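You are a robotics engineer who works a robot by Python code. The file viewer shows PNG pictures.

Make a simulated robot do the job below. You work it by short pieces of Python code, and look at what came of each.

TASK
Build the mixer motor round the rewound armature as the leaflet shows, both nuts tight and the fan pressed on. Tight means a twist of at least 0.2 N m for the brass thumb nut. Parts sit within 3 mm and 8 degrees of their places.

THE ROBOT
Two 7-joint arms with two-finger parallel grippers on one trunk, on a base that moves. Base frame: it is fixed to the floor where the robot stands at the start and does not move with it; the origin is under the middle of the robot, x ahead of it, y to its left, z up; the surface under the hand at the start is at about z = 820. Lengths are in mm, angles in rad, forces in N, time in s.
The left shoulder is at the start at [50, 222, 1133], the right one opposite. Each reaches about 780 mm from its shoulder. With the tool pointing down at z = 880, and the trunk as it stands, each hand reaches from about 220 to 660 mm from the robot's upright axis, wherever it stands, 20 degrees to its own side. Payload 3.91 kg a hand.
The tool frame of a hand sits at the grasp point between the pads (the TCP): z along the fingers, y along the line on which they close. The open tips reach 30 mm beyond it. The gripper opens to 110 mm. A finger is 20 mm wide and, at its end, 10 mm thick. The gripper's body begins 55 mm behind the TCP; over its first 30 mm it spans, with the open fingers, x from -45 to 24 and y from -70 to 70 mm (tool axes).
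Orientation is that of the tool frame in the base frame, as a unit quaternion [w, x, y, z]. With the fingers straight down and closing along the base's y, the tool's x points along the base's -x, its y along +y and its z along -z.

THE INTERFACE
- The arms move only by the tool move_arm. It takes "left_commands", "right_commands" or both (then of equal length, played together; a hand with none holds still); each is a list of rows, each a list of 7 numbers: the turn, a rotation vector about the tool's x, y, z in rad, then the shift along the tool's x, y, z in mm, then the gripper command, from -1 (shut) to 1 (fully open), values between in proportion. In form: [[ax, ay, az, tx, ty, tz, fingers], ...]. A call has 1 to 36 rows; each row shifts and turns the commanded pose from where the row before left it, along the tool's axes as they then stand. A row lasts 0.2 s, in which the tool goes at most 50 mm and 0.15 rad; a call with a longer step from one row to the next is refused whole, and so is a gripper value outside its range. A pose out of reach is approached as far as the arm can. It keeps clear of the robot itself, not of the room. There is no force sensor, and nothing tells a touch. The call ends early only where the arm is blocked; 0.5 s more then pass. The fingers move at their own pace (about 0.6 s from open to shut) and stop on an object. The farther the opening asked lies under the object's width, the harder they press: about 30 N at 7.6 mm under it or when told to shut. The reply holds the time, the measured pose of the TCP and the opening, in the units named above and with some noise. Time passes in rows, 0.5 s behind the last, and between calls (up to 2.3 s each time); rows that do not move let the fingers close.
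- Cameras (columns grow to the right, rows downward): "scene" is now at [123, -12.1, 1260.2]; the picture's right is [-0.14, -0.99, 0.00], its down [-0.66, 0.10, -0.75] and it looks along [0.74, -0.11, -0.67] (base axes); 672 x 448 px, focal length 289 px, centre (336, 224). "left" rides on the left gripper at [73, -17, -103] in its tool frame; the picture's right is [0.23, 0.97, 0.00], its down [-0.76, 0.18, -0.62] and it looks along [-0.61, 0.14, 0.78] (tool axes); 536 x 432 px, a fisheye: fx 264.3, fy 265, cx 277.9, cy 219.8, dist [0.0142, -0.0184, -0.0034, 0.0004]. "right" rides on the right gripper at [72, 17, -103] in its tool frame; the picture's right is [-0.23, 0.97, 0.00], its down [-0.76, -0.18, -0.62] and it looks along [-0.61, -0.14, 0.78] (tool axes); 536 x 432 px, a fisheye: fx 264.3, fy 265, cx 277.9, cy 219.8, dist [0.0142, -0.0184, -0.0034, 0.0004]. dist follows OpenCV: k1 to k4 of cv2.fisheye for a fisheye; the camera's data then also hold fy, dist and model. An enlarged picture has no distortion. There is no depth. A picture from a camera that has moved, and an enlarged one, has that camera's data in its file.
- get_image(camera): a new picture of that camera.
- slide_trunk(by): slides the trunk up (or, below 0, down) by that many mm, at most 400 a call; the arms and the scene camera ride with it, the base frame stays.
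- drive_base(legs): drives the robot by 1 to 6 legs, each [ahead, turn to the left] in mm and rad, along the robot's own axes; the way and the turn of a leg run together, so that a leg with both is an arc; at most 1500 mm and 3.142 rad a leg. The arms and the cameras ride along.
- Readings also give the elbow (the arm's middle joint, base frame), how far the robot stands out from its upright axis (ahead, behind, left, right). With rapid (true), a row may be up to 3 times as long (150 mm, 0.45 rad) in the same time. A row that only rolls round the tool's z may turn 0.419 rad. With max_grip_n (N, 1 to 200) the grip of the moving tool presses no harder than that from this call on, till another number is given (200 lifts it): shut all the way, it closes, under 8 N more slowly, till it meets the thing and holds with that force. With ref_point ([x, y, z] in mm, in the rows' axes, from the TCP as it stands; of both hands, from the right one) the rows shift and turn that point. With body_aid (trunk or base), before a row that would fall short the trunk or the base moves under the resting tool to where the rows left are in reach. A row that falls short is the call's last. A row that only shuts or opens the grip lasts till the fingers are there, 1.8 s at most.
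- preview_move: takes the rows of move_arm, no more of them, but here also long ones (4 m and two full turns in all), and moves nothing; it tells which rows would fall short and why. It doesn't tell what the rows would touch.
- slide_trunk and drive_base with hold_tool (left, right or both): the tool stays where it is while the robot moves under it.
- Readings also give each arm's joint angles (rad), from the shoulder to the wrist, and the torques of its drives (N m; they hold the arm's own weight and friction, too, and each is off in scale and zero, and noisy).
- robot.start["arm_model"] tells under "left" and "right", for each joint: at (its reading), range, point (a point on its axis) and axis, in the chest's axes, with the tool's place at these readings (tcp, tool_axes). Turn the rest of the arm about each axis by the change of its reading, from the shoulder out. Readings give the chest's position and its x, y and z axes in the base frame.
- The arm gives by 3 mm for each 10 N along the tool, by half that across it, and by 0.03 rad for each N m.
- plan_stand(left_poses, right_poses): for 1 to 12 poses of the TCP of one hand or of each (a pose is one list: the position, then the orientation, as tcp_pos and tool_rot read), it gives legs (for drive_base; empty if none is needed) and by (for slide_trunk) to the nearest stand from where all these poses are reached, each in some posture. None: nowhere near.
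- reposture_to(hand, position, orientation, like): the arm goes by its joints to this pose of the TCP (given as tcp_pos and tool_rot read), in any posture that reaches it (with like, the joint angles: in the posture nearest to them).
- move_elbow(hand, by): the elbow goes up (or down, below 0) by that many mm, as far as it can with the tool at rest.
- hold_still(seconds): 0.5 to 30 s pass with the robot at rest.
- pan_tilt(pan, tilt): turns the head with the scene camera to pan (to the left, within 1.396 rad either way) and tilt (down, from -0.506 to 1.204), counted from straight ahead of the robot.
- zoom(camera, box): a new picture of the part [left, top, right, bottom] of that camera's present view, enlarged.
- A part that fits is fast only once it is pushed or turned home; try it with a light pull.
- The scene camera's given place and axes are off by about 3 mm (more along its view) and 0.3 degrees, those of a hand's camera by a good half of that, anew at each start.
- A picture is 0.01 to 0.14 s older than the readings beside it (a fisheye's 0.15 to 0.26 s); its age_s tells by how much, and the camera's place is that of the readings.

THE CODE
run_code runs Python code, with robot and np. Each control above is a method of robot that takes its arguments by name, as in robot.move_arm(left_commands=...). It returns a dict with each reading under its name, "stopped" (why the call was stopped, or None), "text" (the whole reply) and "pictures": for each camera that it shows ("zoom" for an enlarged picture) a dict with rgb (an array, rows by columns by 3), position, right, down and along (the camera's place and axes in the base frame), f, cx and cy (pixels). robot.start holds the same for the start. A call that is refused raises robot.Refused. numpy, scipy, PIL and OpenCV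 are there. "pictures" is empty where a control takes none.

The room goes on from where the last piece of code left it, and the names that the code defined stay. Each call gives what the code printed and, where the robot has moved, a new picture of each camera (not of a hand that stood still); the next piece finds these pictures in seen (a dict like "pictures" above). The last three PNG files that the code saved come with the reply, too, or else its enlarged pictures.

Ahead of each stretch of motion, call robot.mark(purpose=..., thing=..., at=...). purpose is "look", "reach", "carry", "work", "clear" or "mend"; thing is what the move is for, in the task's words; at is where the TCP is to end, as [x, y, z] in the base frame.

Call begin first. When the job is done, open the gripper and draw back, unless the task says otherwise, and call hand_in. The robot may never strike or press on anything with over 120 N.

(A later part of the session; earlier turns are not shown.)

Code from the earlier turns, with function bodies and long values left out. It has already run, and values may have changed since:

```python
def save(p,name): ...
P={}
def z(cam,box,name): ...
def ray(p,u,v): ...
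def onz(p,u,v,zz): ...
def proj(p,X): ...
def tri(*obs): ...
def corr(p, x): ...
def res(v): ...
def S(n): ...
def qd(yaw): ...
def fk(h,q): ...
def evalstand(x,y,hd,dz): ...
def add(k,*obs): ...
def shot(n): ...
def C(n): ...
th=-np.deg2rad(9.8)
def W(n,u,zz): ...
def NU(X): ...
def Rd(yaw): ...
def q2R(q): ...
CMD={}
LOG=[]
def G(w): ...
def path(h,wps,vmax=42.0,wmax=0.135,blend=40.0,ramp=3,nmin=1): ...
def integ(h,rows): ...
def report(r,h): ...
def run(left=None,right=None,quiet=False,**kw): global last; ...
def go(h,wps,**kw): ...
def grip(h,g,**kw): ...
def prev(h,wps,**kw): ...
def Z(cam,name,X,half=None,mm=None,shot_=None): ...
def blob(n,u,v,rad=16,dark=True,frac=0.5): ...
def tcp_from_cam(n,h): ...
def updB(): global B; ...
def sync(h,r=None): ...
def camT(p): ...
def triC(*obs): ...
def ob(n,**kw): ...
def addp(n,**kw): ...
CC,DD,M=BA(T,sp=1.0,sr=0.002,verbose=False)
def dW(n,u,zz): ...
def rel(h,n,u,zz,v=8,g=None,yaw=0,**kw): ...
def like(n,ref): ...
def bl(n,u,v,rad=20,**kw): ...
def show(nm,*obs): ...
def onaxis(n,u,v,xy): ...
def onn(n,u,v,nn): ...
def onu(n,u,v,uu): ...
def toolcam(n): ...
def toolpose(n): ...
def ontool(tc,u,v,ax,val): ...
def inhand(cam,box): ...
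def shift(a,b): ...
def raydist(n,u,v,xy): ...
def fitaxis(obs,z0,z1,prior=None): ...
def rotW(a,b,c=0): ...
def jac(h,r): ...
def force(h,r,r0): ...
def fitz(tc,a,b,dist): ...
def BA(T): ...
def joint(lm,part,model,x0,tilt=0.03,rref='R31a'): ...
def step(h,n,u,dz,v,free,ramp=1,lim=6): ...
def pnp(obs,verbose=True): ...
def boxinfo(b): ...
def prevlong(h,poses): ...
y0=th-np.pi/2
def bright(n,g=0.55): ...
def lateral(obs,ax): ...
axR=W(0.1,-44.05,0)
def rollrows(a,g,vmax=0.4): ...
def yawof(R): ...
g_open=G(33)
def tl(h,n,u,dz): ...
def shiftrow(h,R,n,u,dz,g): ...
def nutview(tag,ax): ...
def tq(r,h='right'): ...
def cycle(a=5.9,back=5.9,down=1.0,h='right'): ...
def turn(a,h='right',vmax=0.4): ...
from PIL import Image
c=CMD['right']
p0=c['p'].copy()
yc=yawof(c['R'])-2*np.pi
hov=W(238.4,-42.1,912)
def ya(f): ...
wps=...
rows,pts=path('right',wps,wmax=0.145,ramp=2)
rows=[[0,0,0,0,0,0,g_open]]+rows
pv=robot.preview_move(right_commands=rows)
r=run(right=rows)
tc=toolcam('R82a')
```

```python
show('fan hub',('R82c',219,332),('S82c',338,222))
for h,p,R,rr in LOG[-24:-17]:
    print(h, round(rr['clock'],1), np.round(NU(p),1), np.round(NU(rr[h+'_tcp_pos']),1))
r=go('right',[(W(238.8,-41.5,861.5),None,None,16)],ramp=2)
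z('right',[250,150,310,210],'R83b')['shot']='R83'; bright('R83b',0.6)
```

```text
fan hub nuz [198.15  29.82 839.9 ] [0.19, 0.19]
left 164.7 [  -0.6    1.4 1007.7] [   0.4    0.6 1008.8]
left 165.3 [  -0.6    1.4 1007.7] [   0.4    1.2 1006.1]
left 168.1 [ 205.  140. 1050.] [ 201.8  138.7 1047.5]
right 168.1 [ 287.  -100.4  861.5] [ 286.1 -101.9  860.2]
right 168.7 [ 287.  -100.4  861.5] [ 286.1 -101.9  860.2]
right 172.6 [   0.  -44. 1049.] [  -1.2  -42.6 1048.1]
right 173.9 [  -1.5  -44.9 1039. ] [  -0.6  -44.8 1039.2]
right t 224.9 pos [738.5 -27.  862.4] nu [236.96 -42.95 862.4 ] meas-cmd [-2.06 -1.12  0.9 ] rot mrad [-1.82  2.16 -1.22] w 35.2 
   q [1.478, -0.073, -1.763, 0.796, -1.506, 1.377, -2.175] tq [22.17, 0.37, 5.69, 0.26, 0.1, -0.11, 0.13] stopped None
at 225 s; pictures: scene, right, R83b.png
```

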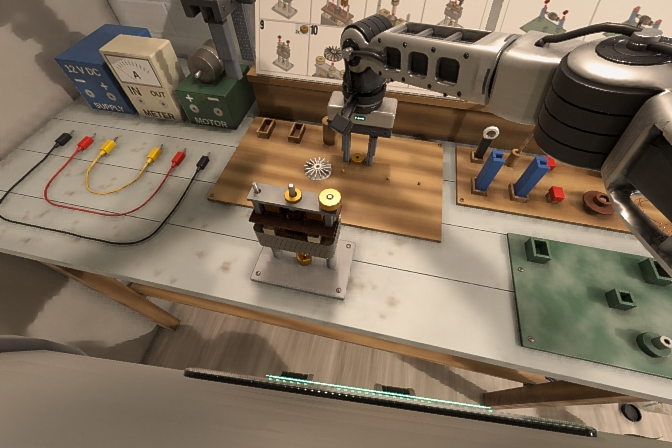

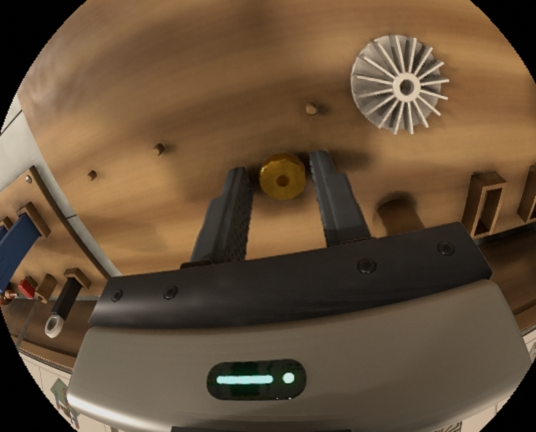

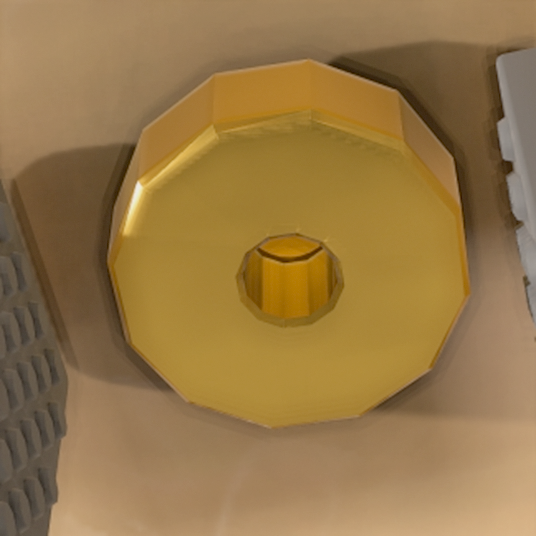

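```python
tc=toolcam('R83b')
for zz in (20,21,22,23):
    a=ontool(tc,290,279,2,zz); L=ontool(tc,108,262,2,zz); Rr=ontool(tc,470,293,2,zz)
    print(zz,a,np.linalg.norm(L-Rr))
tc=toolcam('R81b')
for zz in (19,20,21):
    print(zz,ontool(tc,273,303,2,zz), np.linalg.norm(ontool(tc,90,283,2,zz)-ontool(tc,439,341,2,zz)))
```

```text
20 [ 1.65  1.98 20.  ] 25.228178624389425
21 [ 1.09  1.87 21.  ] 25.435794649379247
22 [ 0.52  1.76 22.  ] 25.643410674369076
23 [-0.04  1.65 23.  ] 25.851026699358897
19 [ 0.63  0.53 19.  ] 24.739254031766027
20 [ 0.05  0.41 20.  ] 24.944535810018763
21 [-0.53  0.29 21.  ] 25.1498175882715
at 225 s; pictures: none, as the robot has not moved
```

```python
r=run(right=[[0,0,0,0.5,1.3,1.2,CMD['right']['g']],[0,0,0,0,0,0,-1]])
z('right',[250,150,310,210],'R84b')['shot']='R84'; bright('R84b',0.6)
print(NU(M['studL']),NU(M['studR']))
```

```text
right t 225.6 pos [740.1 -25.9 859.9] nu [238.35 -41.59 859.9 ] meas-cmd [-0.19 -1.38 -0.4 ] rot mrad [-3.64  4.33 -1.22] w 24.9 
   q [1.475, -0.077, -1.765, 0.789, -1.506, 1.374, -2.176] tq [22.05, 0.13, 5.71, 0.22, 0.19, -0.09, 0.11] stopped None
[  -0.28   43.92 1001.9 ] [  -0.04  -43.97 1001.91]
at 226 s; pictures: scene, right, R84b.png
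```

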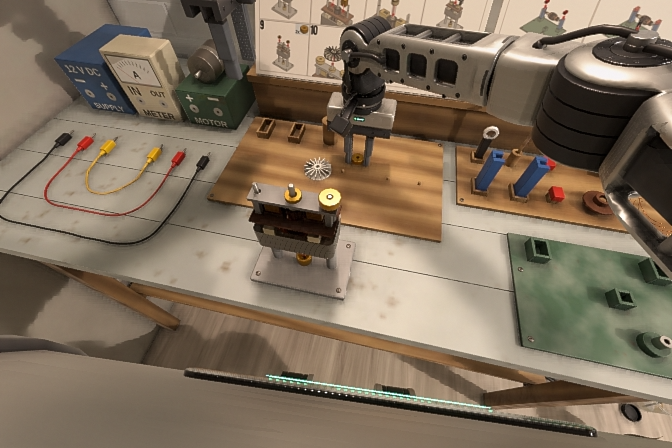

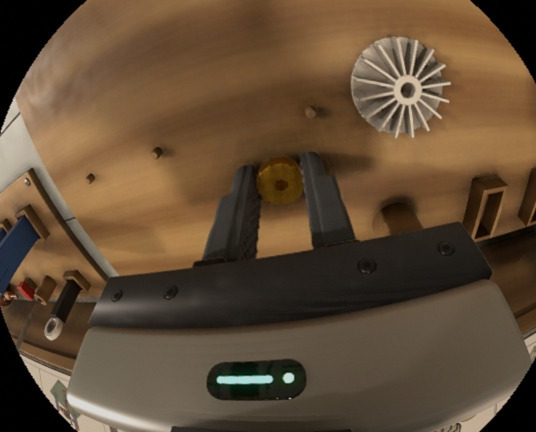

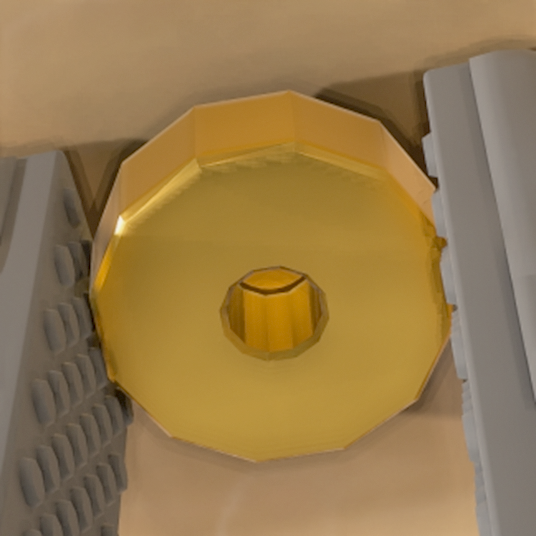

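```python
print([j['range'] for j in robot.start['arm_model']['right']['joints']] if 'joints' in robot.start['arm_model']['right'] else robot.start['arm_model']['right'])
for h,p,R,rr in LOG[-24:]:
    if h=='right': print(round(rr['clock'],1), round(yawof(R),2), rr['right_joint angles'])
axL=W(-0.1,43.95,0)
YS2=1.35
c=CMD['right']; p0=c['p'].copy()
def ya(f): return Rd(th+(YS2-th)*f)
wps=[(p0+[0,0,25],None,None,14),(W(200,-35,975),ya(0.3),None),(W(90,5,1058),ya(0.7),None),(W(0,44,1056),ya(1.0),None,28),(W(0,44,1047),None,None,10)]
rows,pts=path('right',wps,ramp=2)
print(len(rows)); print(np.round([NU(p) for p in pts],0))
pv=robot.preview_move(right_commands=rows+[[0,0,0,0,0,25,-1],[0,0,3.0,0,0,0,-1],[0,0,2.9,0,0,0,-1]]); print(pv['text'])
```

```text
{'at': [1.86942, 0.6339, -1.224, 1.79018, -1.18735, 2.00992, -1.85476], 'range': [[-1.15192, 2.96706], [-0.40143, 2.56563], [-2.56563, 2.56563], [0.03491, 2.51327], [-2.86234, 2.86234], [-2.00713, 2.00713], [-3.00197, 3.00197]], 'point': [[50.0, -157.8, 0.0], [50.0, -222.2, 0.0], [118.7, -275.1, 21.2], [287.8, -383.4, 80.3], [328.2, -311.6, 126.3], [378.0, -141.5, 209.6], [378.0, -141.5, 154.6]], 'axis': [[0.0, -1.0, 0.0], [0.2943, 0.0, -0.9557], [0.77, -0.5923, 0.2371], [-0.4691, -0.2738, 0.8396], [0.2544, 0.8685, 0.4254], [-0.9598, 0.2807, 0.0008], [-0.0007, 0.0005, -1.0]], 'slides': [False, False, False, False, False, False, False], 'tcp': [377.9, -141.4, 19.6], 'tool_axes': [[-1.0, 0.0006, 0.0007], [0.0006, 1.0, 0.0005], [-0.0007, 0.0005, -1.0]]}
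168.1 -0.17 [1.457, -0.017, -1.714, 0.63, -1.524, 1.396, -2.391]
168.7 -0.17 [1.457, -0.017, -1.714, 0.63, -1.524, 1.396, -2.391]
172.6 1.15 [1.81, 0.129, -1.442, 1.862, -1.293, 1.655, -2.602]
173.9 1.15 [1.792, 0.136, -1.456, 1.878, -1.312, 1.641, -2.597]
174.8 1.15 [1.787, 0.133, -1.463, 1.874, -1.321, 1.637, -2.601]
176.0 1.15 [1.777, 0.131, -1.471, 1.876, -1.332, 1.628, -2.599]
176.7 1.15 [1.773, 0.131, -1.477, 1.88, -1.339, 1.625, -2.599]
177.5 1.15 [1.766, 0.131, -1.484, 1.885, -1.347, 1.62, -2.595]
178.3 1.15 [1.766, 0.133, -1.484, 1.885, -1.347, 1.62, -2.595]
180.6 -1.75 [2.033, 0.124, -1.726, 1.885, -1.15, 1.347, 0.211]
182.5 1.88 [2.449, -0.021, -2.086, 1.89, -0.721, 0.984, 2.578]
185.8 -0.15 [1.857, 0.14, -1.562, 1.887, -1.286, 1.531, -1.328]
191.4 1.63 [2.471, -0.042, -2.107, 1.885, -0.679, 0.963, 2.801]
199.6 1.63 [2.44, -0.021, -2.082, 1.885, -0.721, 0.986, 2.834]
207.8 1.63 [2.423, -0.016, -2.07, 1.89, -0.754, 0.998, 2.857]
214.4 -1.75 [1.981, 0.127, -1.686, 1.892, -1.199, 1.393, 0.239]
215.2 -2.15 [2.021, 0.12, -1.723, 1.888, -1.168, 1.356, 0.62]
216.0 -2.55 [2.063, 0.112, -1.761, 1.888, -1.131, 1.316, 0.997]
216.8 -2.95 [2.126, 0.099, -1.815, 1.887, -1.075, 1.258, 1.368]
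217.6 2.93 [2.18, 0.082, -1.861, 1.887, -1.026, 1.211, 1.737]
223.4 -0.17 [1.566, -0.047, -1.73, 0.857, -1.47, 1.45, -2.149]
224.9 -0.17 [1.478, -0.073, -1.763, 0.796, -1.506, 1.377, -2.175]
225.6 -0.17 [1.475, -0.077, -1.765, 0.789, -1.506, 1.374, -2.176]
17
[[ 238.  -40.  864.]
 [ 238.  -40.  873.]
 [ 235.  -40.  890.]
 [ 227.  -39.  912.]
 [ 216.  -37.  937.]
 [ 205.  -35.  961.]
 [ 188.  -30.  983.]
 [ 166.  -23. 1001.]
 [ 143.  -14. 1018.]
 [ 120.   -6. 1036.]
 [  96.    3. 1050.]
 [  73.   13. 1057.]
 [  48.   23. 1057.]
 [  24.   34. 1057.]
 [   6.   41. 1054.]
 [   0.   44. 1049.]
 [   0.   44. 1047.]]
every row is in reach
at 226 s; pictures: scene
```

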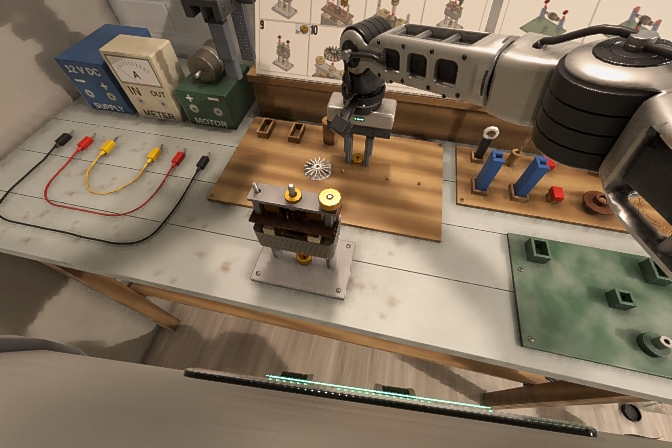

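```python
wps[-1]=(W(0,44,1040),None,None,10)
rows,pts=path('right',wps,ramp=2)
robot.mark(purpose='carry',thing='second brass thumb nut onto the left stud',at=[float(x) for x in W(0,44,1022)])
r=run(right=rows); free=r
z('right',[250,140,310,200],'R85b')['shot']='R85'; bright('R85b',0.6)
Z('scene','S85a',axL+[0,0,1005],mm=22); bright('S85a',0.75)
Z('left','L85a',axL+[0,0,1005],mm=28); bright('L85a',0.6)
```

```text
right t 229.5 pos [ 520.3  100.2 1039.8] nu [   0.3    45.25 1039.8 ] meas-cmd [ 0.5   1.19 -0.2 ] rot mrad [ 0.31  2.81 -7.39] w 24.9 
   q [1.803, -0.155, -1.485, 1.536, -1.34, 1.625, -2.852] tq [16.22, 1.45, 8.25, -0.56, 0.13, 0.0, 0.09] stopped None
at 229 s; pictures: scene, right, R85b.png, S85a.png, L85a.png
```

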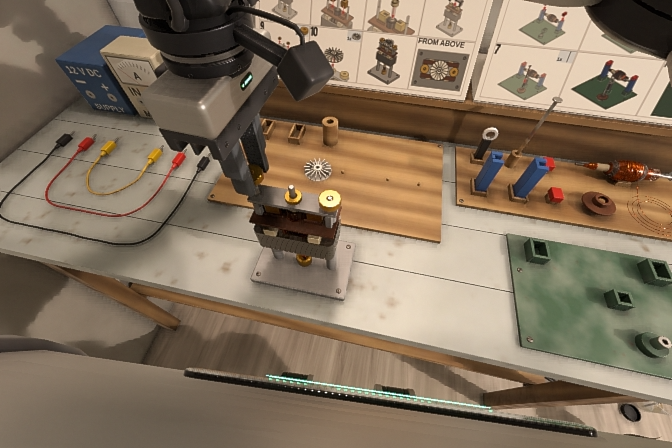

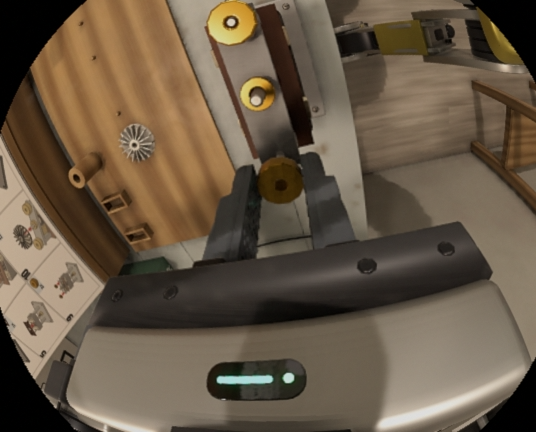

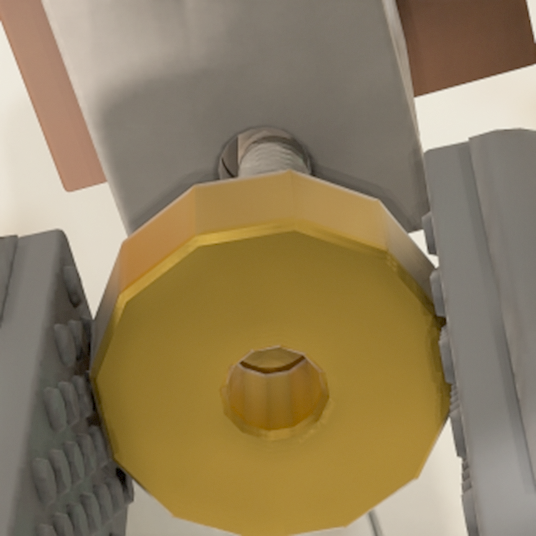

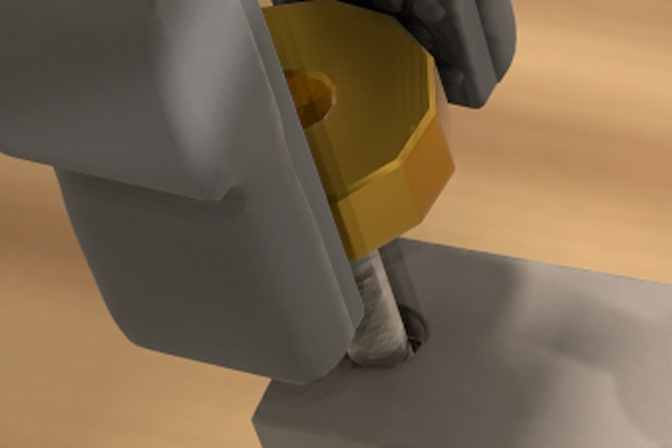

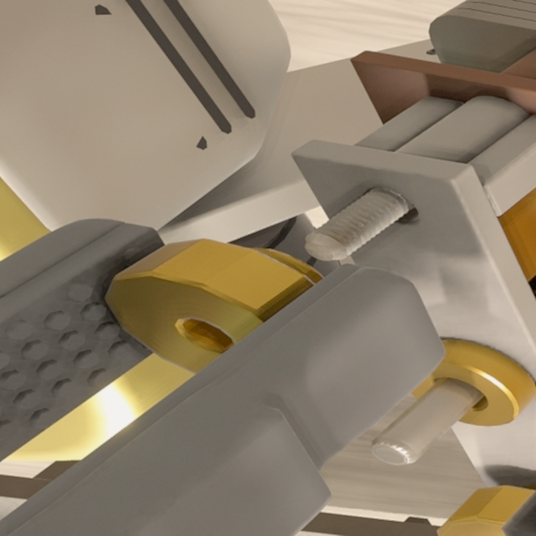

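```python
print('nut'); a=lateral([('R85b',277,394,0),('L85a',204,333,0)],axL)
show('nut hole',('R85b',277,394),('L85a',204,333),('S85a',305,98))
print('stud'); b=lateral([('R85b',275,168,0),('L85a',325,244,0)],axL)
for o in [('S85a',397,300),('S85a',409,345),('S85a',351,350),('S85a',336,98),('S85a',455,168),('L85a',325,244),('L85a',204,333),('L85a',392,207),('R85b',240,170),('R85b',311,168),('R85b',277,394)]:
    print(o, round(raydist(*o,axL),2))
print('stud tip on axis', NU(onaxis('L85a',322,245,axL)) if True else '')
print(a-b)
```

```text
nut
offset n,u [-0.77  0.13] res [ 0. -0.]
nut hole nuz [  -0.69   43.46 1022.24] [0.44, 0.6, 0.99]
stud
offset n,u [-0.95  0.25] res [-0.  0.]
('S85a', 397, 300) 3.16
('S85a', 409, 345) 2.88
('S85a', 351, 350) -2.59
('S85a', 336, 98) 3.68
('S85a', 455, 168) 12.13
('L85a', 325, 244) 0.83
('L85a', 204, 333) 0.61
('L85a', 392, 207) -0.56
('R85b', 240, 170) 1.96
('R85b', 311, 168) -4.01
('R85b', 277, 394) -0.78
stud tip on axis [  -0.75   44.66 1000.73]
[ 0.18 -0.12]
at 229 s; pictures: none, as the robot has not moved
```

```python
ok=step('right',0.2,0.3,-11,4,free,ramp=1.5)
if ok: ok=step('right',0,0,-6,3,free)
z('right',[250,150,310,210],'R86b')['shot']='R86'; bright('R86b',0.6)
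Z('left','L86a',axL+[0,0,1000],mm=28); bright('L86a',0.6)
```

```text
tcp [  -0.19   43.95 1030.  ] cmd z 1029.0 F [0.2  2.01 1.66 0.03]
tcp [  -0.48   43.29 1025.8 ] cmd z 1023.0 F [ 0.71 -0.07  5.81  0.07]
at 232 s; pictures: scene, right, R86b.png, L86a.png
```

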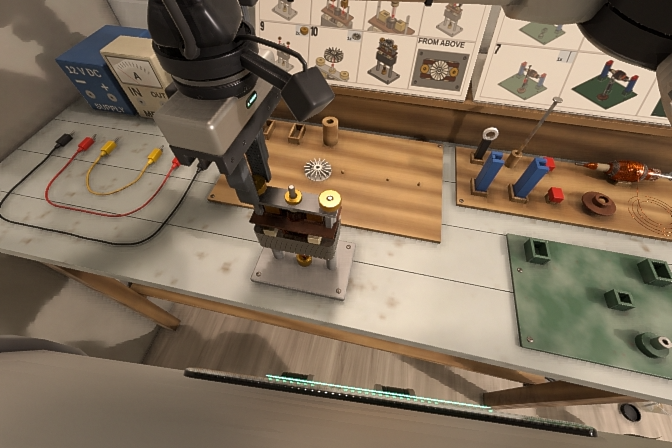

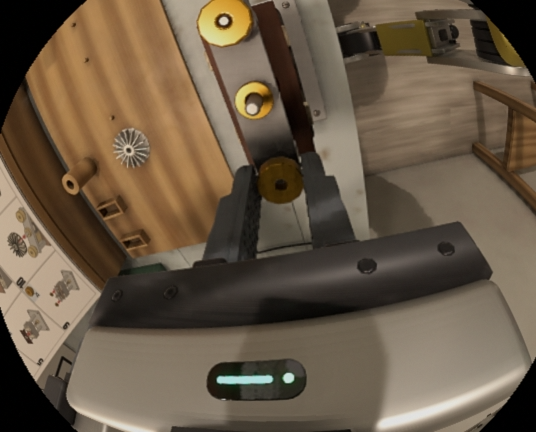

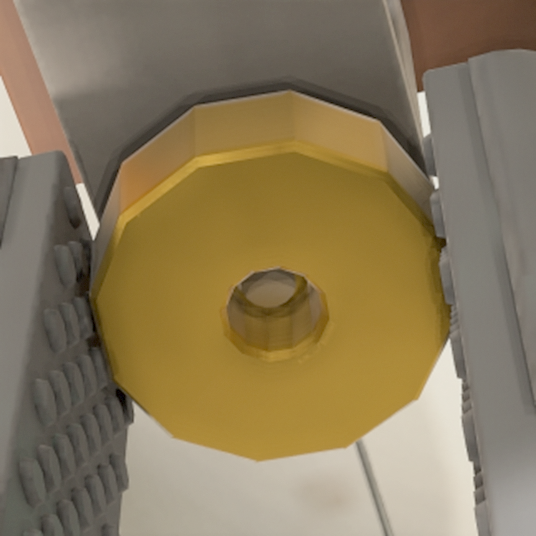

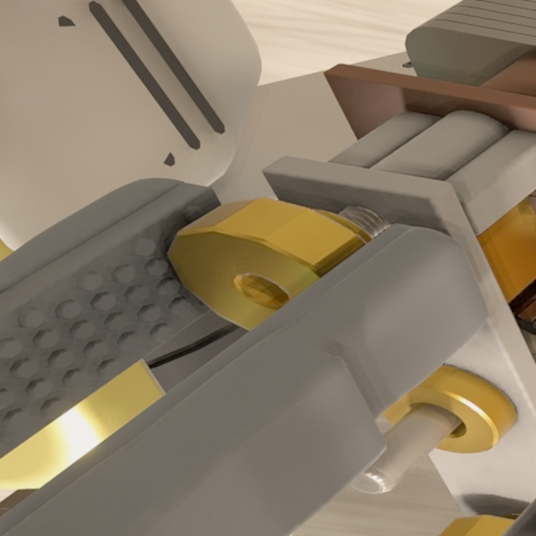

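```python
robot.mark(purpose='work',thing='second brass thumb nut (screw on and tighten)',at=[float(x) for x in W(0,44,1020)])
r=run(right=[[0,0,0,0,0,2.0,-1]]+rollrows(5.9,-1),quiet=True)
print('tcp',NU(r['right_tcp_pos']),'cmd',NU(CMD['right']['p']),r['right_joint angles'],r['right_joint torques'],r['right_width'],r['stopped'])
z('right',[250,150,310,210],'R87b')['shot']='R87'; bright('R87b',0.6)
Z('left','L87a',axL+[0,0,1000],mm=28); bright('L87a',0.6)
im=np.hstack([ (255*(P[k]['rgb']/255.)**0.6).astype(np.uint8) for k in ['R72b','R73b','R74b','R75b']])
Image.fromarray(im).resize((1608,402)).save('cmp87.png')
```

```text
tcp [   1.22   44.6  1022.2 ] cmd [   0.2   44.3 1021. ] [2.416, -0.297, -2.065, 1.552, -0.588, 1.054, 2.686] [12.22, 3.54, 4.88, -1.86, 0.65, -0.28, 0.14] 24.8 None
at 235 s; pictures: scene, right, R87b.png, L87a.png, cmp87.png
```

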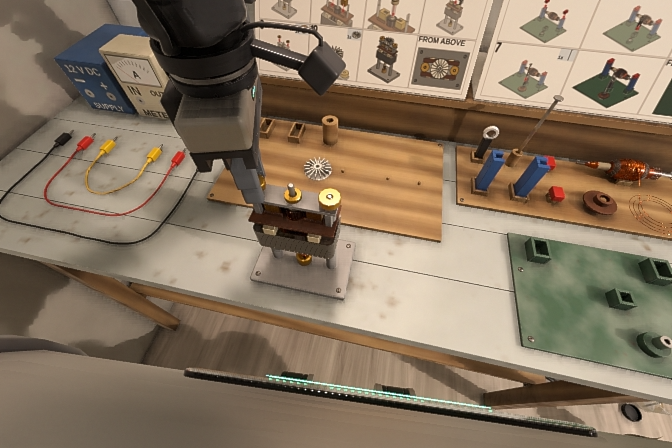

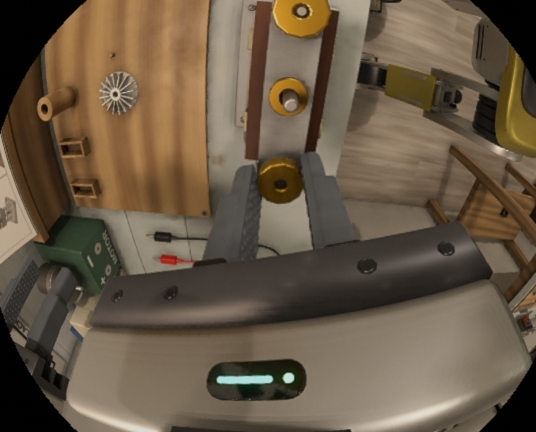

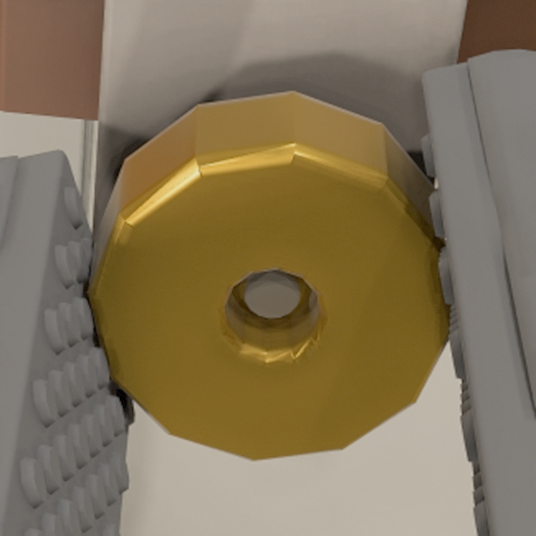

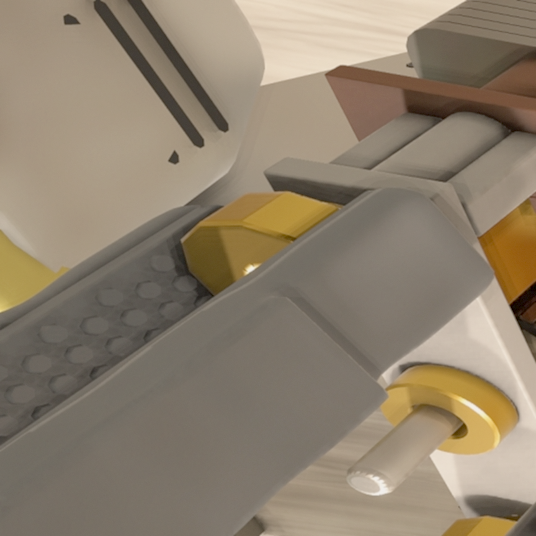

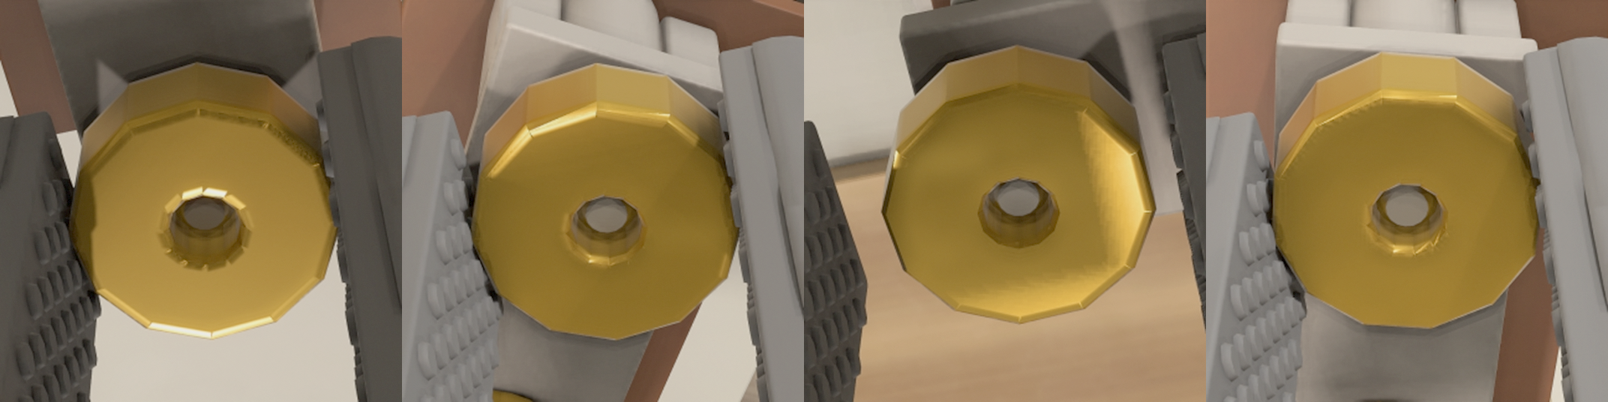

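```python
r=cycle(5.9,5.9,0.5); print(r['right_joint angles'])
z('right',[250,150,310,210],'R88b')['shot']='R88'; bright('R88b',0.6)
```

```text
tcp [   0.51   45.19 1021.1 ] cmd z 1020.5 J7 torque 0.11 yaw lag mrad -9.5 w 23.4 None
[2.388, -0.284, -2.046, 1.553, -0.632, 1.066, 2.714]
at 244 s; pictures: scene, R88b.png
```

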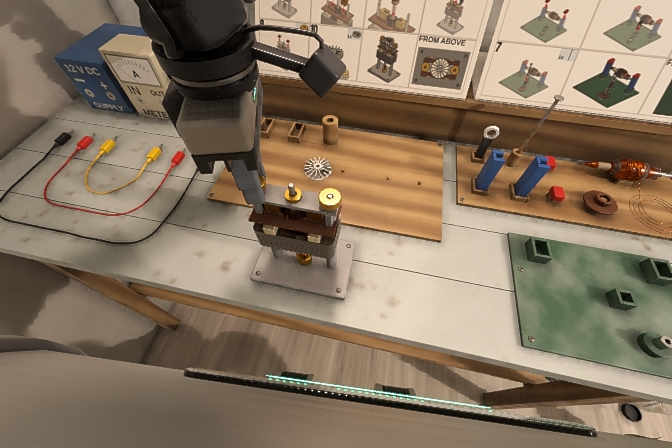

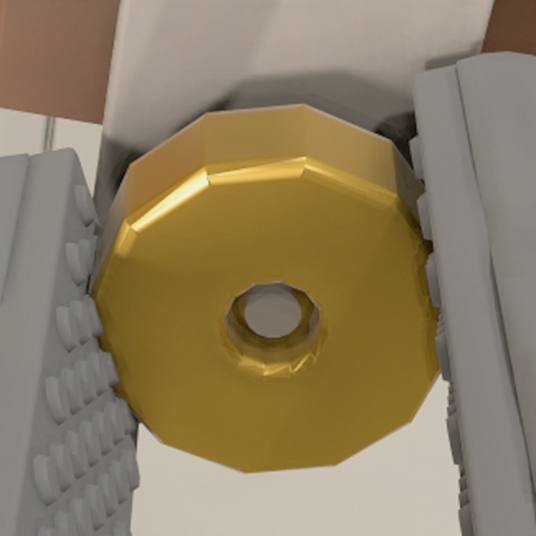

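```python
r=cycle(5.9,5.9,0.6); print(r['right_joint angles'])
z('right',[250,150,310,210],'R89b')['shot']='R89'; bright('R89b',0.6)
im=np.hstack([ (255*(P[k]['rgb']/255.)**0.6).astype(np.uint8) for k in ['R76b','R77b','R89b']])
Image.fromarray(im).save('cmp89.png')
```

```text
tcp [   0.02   44.5  1020.2 ] cmd z 1019.9 J7 torque 0.14 yaw lag mrad -15.1 w 24.9 None
[2.365, -0.274, -2.028, 1.557, -0.667, 1.075, 2.74]
at 252 s; pictures: scene, R89b.png, cmp89.png
```

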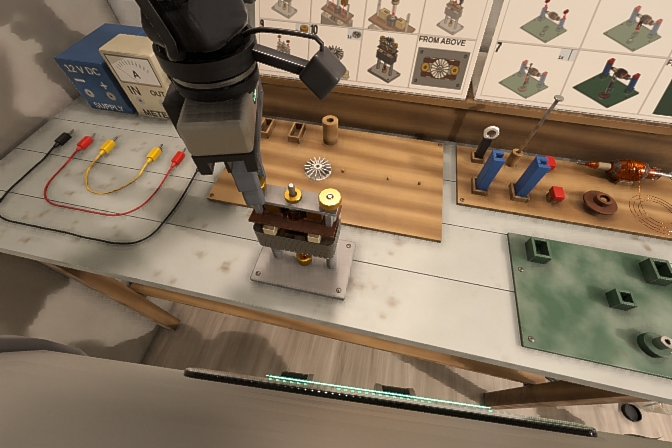

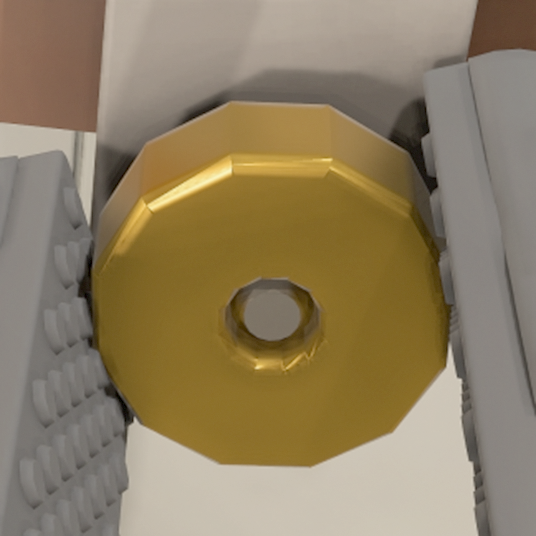

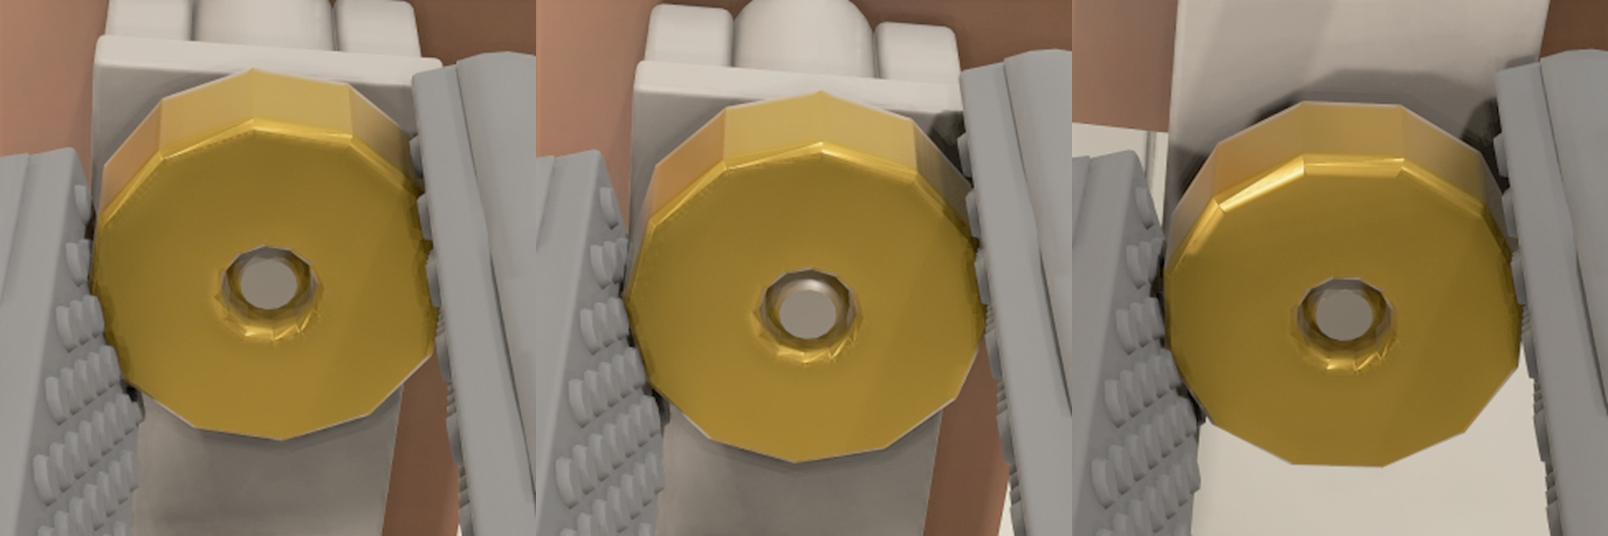

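```python
r=cycle(5.9,5.9,0.5); print(r['right_joint angles'],r['right_joint torques'])
z('right',[250,150,310,210],'R90b')['shot']='R90'; bright('R90b',0.6)
```

```text
tcp [   0.58   44.19 1018.6 ] cmd z 1019.4 J7 torque 0.12 yaw lag mrad -9.5 w 23.3 None
[2.34, -0.271, -2.014, 1.552, -0.698, 1.091, 2.756] [14.35, 3.89, 6.72, -2.3, 0.69, -0.48, 0.12]
at 260 s; pictures: scene, R90b.png
```

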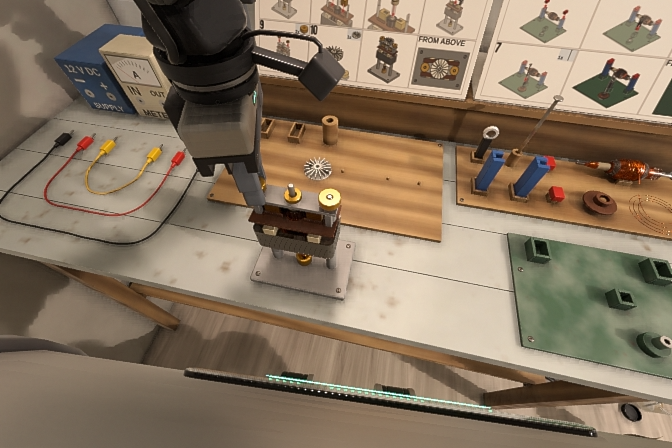

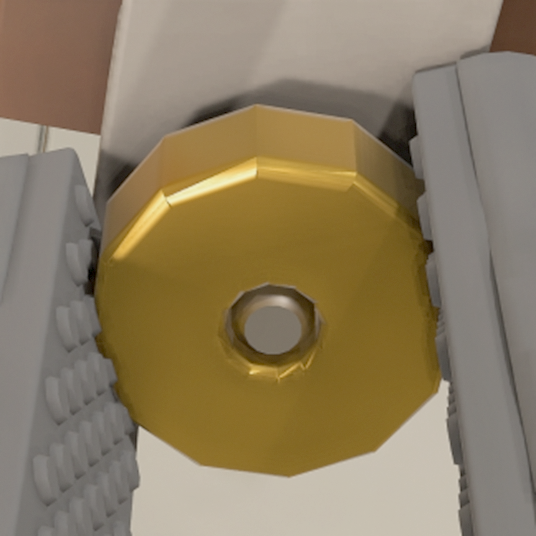

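```python
r=cycle(3.4,5.9,0.0); print(r['right_joint angles'],r['right_joint torques'])
z('right',[250,150,310,210],'R91b')['shot']='R91'; bright('R91b',0.6)
```

```text
tcp [   0.66   44.3  1019.5 ] cmd z 1019.4 J7 torque 0.3 yaw lag mrad -0.5 w 23.3 None
[1.984, -0.164, -1.7, 1.548, -1.148, 1.396, 0.48] [16.0, 2.38, 7.14, -1.17, 0.3, -0.13, 0.3]
at 267 s; pictures: scene, right, R91b.png
```

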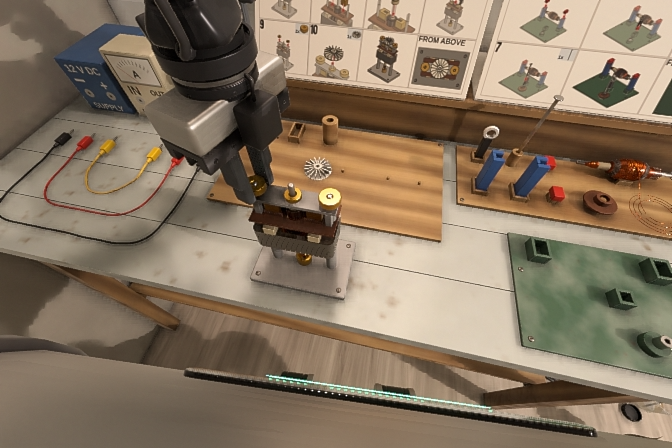

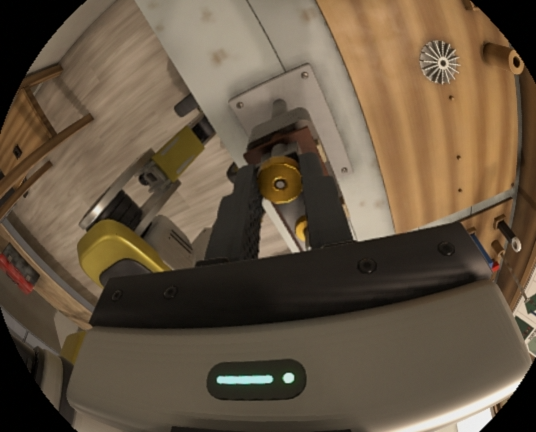

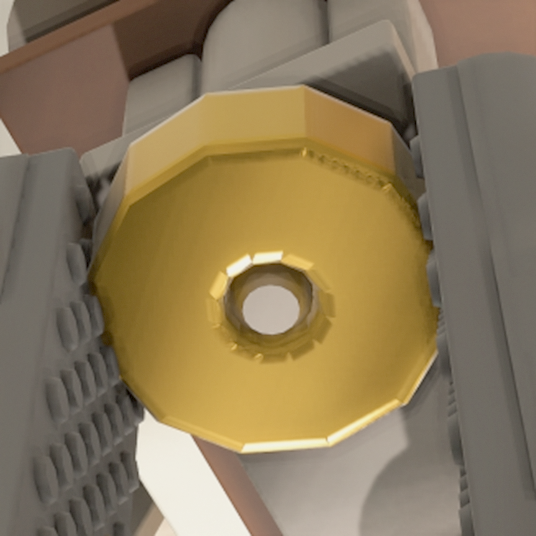

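```python
r=turn(1.3,vmax=0.3); print(r['right_joint angles'],r['right_joint torques'])
z('right',[250,150,310,210],'R92b')['shot']='R92'; bright('R92b',0.6)
```

```text
turned 1.3 yaw 2.93 J7 torque 0.46 yaw lag mrad 2.1 w 23.3 None
[2.147, -0.197, -1.84, 1.55, -0.967, 1.251, 1.698] [14.97, 2.83, 6.83, -1.98, 0.44, -0.72, 0.46]
at 269 s; pictures: scene, right, R92b.png
```

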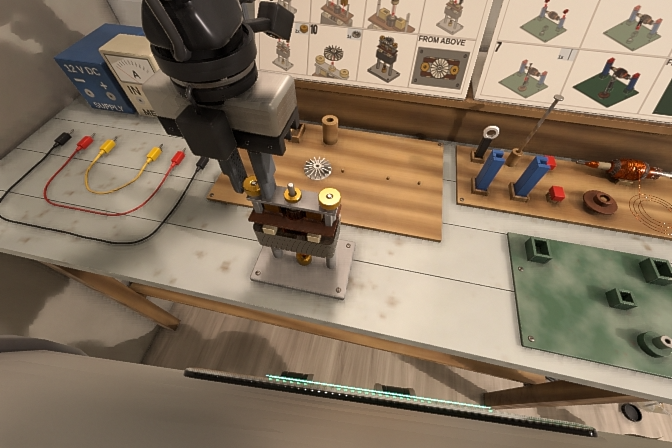

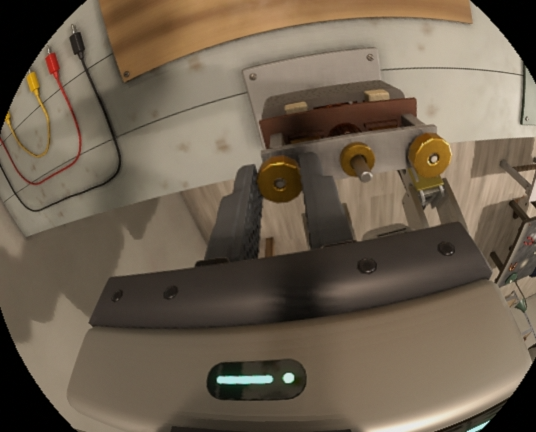

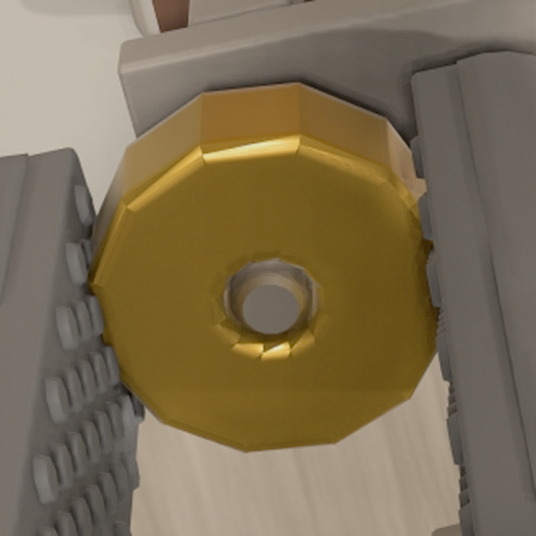

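```python
z('scene',[300,25,372,83],'S93a'); bright('S93a',0.9)
z('scene',[355,28,420,88],'S93b'); bright('S93b',0.9)
z('scene',[405,35,470,95],'S93c'); bright('S93c',0.9)
```

```text
at 269 s; pictures: S93a.png, S93b.png, S93c.png
```

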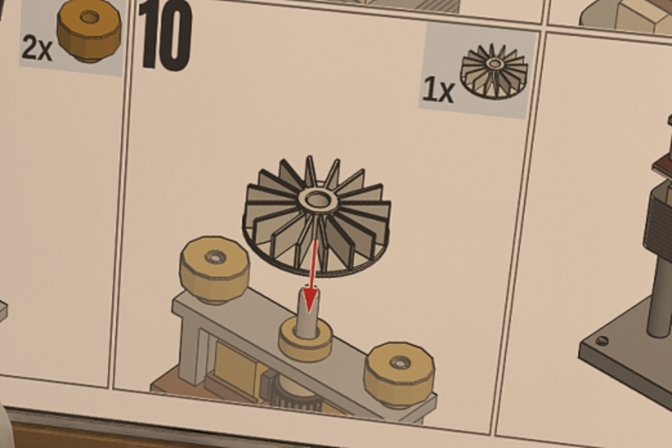

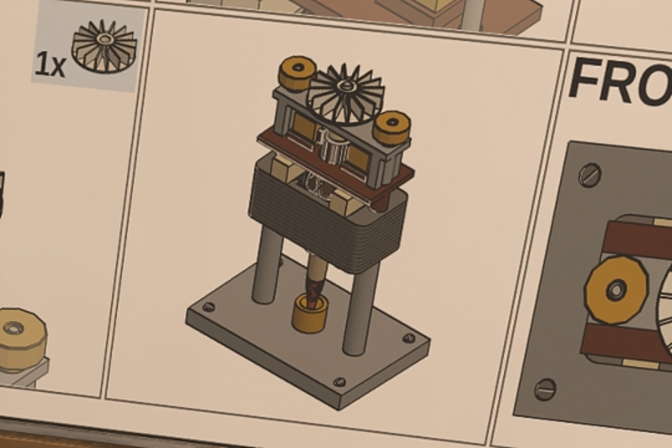

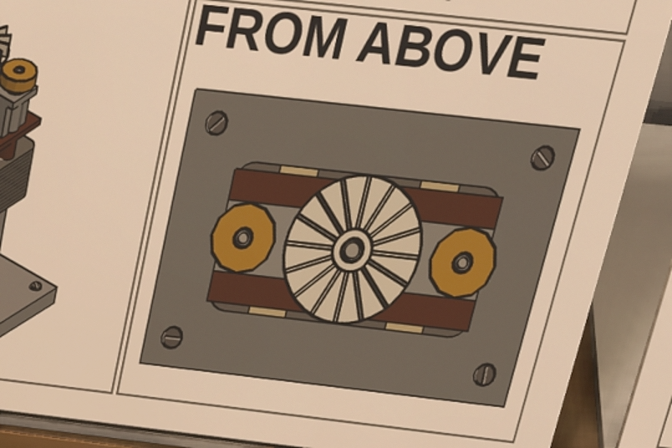

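```python
Z('scene','S93d',M['fan']-[0,0,5],mm=28); bright('S93d',0.9)
Z('left','L93a',M['fan']-[0,0,5],mm=38); bright('L93a',0.8)
z('scene',[370,30,402,58],'S93e'); bright('S93e',0.9)
print(NU(CMD['left']['p']), yawof(CMD['left']['R']), y0)
```

```text
[ 205.  140. 1050.] -1.7418385934903402 -1.7418385934903409
at 269 s; pictures: S93d.png, L93a.png, S93e.png
```

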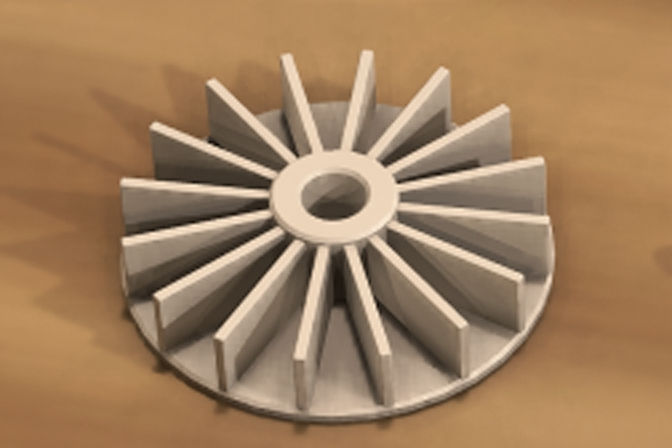

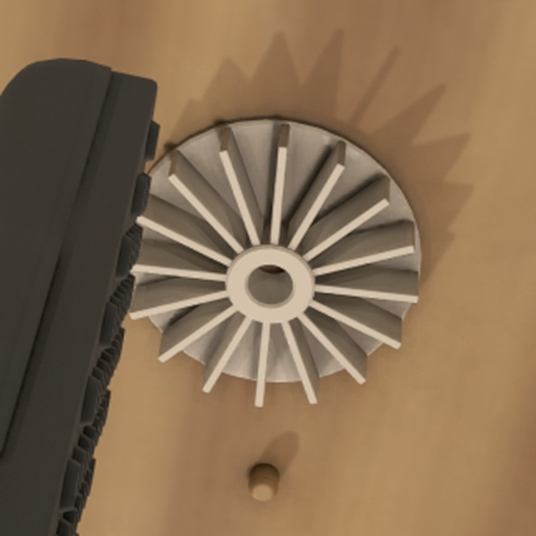

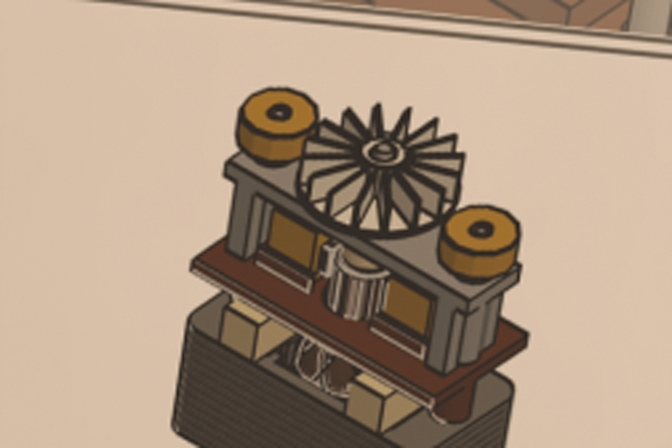

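```python
X=show('hub',('S93d',336,196),('L93a',270,285),('R82c',219,332))
S=[(122,181),(123,241),(155,298),(219,339),(300,357),(386,350),(465,325),(523,279),(549,219),(543,159),(506,106),(446,69),(367,52),(285,55),(210,81),(153,124)]
Lp=[(283,148),(341,165),(388,200),(413,249),(417,299),(400,346),(363,381),(313,403),(259,406),(206,391),(161,359),(131,316),(171,175),(224,151)]
def circ(Q):
    Q=np.array(Q); A=np.c_[2*Q,np.ones(len(Q))]; s=np.linalg.lstsq(A,(Q**2).sum(1),rcond=None)[0]; return s[:2],np.sqrt(s[2]+s[:2]@s[:2])
for nm,pts_ in (('S93d',S),('L93a',Lp)):
    Q=np.array([NU(onz(C(nm),u,v,X[2]))[:2] for u,v in pts_]); c_,r_=circ(Q)
    ang=np.degrees(np.arctan2(*(Q-c_).T[::-1]))
    print(nm,c_,r_,np.round(np.sort(ang),1), 'phase',np.degrees(np.angle(np.exp(16j*np.radians(ang)).mean())/16))
# disc rim lower edge, blade foot
ax_f=X.copy()
for nm,u,v in [('S93d',302,407),('S93d',387,404),('S93d',340,422),('S93d',340,412)]:
    o,d=ray(C(nm),u,v)
    ts=np.linspace(300,700,40001); Pp=o+ts[:,None]*d; rr=np.linalg.norm(Pp[:,:2]-X[:2],axis=1)
    i=np.argmax(rr<27.0); print(nm,u,v,'z at r=27',Pp[i,2])
print('bore', np.linalg.norm(onz(C('S93d'),302,196,840)-onz(C('S93d'),371,196,840)), 'hub', np.linalg.norm(onz(C('S93d'),271,196,840)-onz(C('S93d'),400,196,840)))
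print(NU(M['trayscr']),NU(M['trayscr2']))
```

```text
hub nuz [197.84  29.84 839.55] [0.31, 0.35, 0.46]
S93d [196.96  29.5 ] 26.40197708905549 [-174.4 -151.6 -129.1 -106.9  -84.2  -61.7  -39.2  -17.3    5.6   28.3   50.8   72.8   95.5  117.8  140.5  163.2] phase 5.6269780971508485
L93a [197.51  30.46] 26.444606345974023 [-151.9 -129.5 -106.7  -84.4  -62.4  -39.3  -17.     5.5   27.8   50.6   73.1   95.6  117.7  140.4] phase 5.507527222031743
S93d 302 407 z at r=27 830.6858013011656
S93d 387 404 z at r=27 830.4817359141025
S93d 340 422 z at r=27 828.2350202459102
S93d 340 412 z at r=27 830.0012125923984
bore 8.450503070882139 hub 15.798747575773097
[ 92.37 207.08 828.59] [ 327.33 -205.94  828.73]
at 269 s; pictures: none, as the robot has not moved
```

```python
M['fan']=X.copy()
c=CMD['right']; p0=c['p'].copy(); gs=c['g']; c['g']=g_open
rowsR,ptsR=path('right',[(p0+[0,0,42],None,None,16),(W(20,-90,1064),None,None),(W(30,-170,1050),None,None,30)],ramp=2)
c['g']=gs; rowsR=[[0,0,0,0,0,0,g_open]]+rowsR
RF=Rd(y0-0.098)
rowsL,ptsL=path('left',[(W(199,50,965),RF,G(68),32),(W(198.5,30,907),RF,G(68),22)],ramp=2)
rowsL=[[0,0,0,0,0,0,CMD['left']['g']]]*5+rowsL
print(len(rowsR),len(rowsL)); print(np.round([NU(p) for p in ptsR])); print(np.round([NU(p) for p in ptsL]))
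n=max(len(rowsR),len(rowsL))
padr=lambda r:r+[[0]*6+[r[-1][6]]]*(n-len(r))
print(robot.preview_move(left_commands=padr(rowsL)+[[0,0,0,0,0,47,G(68)]],right_commands=padr(rowsR)+[[0]*6+[g_open]])['text'])
```

```text
12 14
[[   0.   44. 1023.]
 [   0.   44. 1034.]
 [   0.   43. 1049.]
 [   3.   28. 1059.]
 [   7.   -5. 1062.]
 [  13.  -45. 1063.]
 [  19.  -83. 1063.]
 [  23. -115. 1060.]
 [  27. -143. 1055.]
 [  29. -163. 1051.]
 [  30. -170. 1050.]]
[[ 205.  134. 1045.]
 [ 204.  118. 1030.]
 [ 202.   96. 1009.]
 [ 201.   74.  987.]
 [ 199.   55.  967.]
 [ 199.   44.  946.]
 [ 199.   37.  926.]
 [ 199.   32.  912.]
 [ 198.   30.  907.]]
every row is in reach
at 269 s; pictures: scene
```

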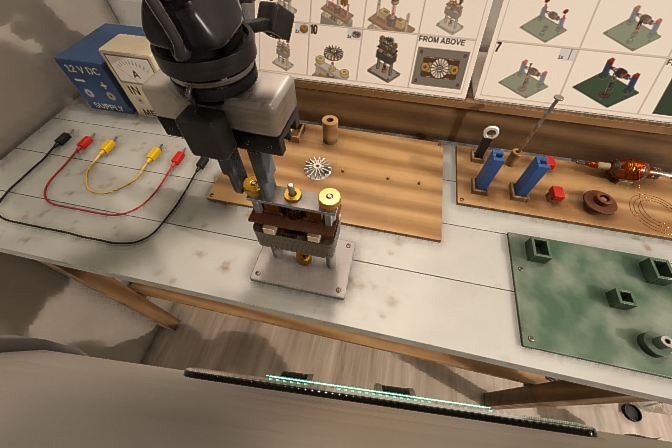

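```python
robot.mark(purpose='reach',thing='fan',at=[float(x) for x in W(198,30,860)])
r=run(left=rowsL,right=rowsR)
Z('left','L94a',M['fan']-[0,0,5],mm=45); bright('L94a',0.8)
Z('scene','S94a',M['fan']+[0,0,15],mm=45); bright('S94a',0.8)
Z('right','R94a',W(0,0,995),mm=65); bright('R94a',0.7)
```

```text
left t 272.4 pos [713.1  49.7 904.3] nu [198.88  28.31 904.3 ] meas-cmd [ 0.08 -1.73 -2.7 ] rot mrad [ 2.42 -3.18 -1.95] w 67.7 
   q [1.553, 0.403, -1.688, 1.375, 1.578, -1.449, -0.791] tq [13.41, 0.31, 5.28, -0.02, -0.1, 0.04, 0.06] stopped None
right t 272.4 pos [ 511.4 -118.6 1050.2] nu [  28.77 -171.87 1050.2 ] meas-cmd [-1.53 -1.63  0.2 ] rot mrad [-2.2  -1.78 -4.07] w 33.2 
   q [2.26, 0.55, -1.915, 2.129, -1.045, 1.326, 1.545] tq [13.71, -0.07, 6.51, -1.67, 0.1, -0.07, 0.09] stopped None
at 272 s; pictures: scene, right, left, L94a.png, S94a.png, R94a.png
```

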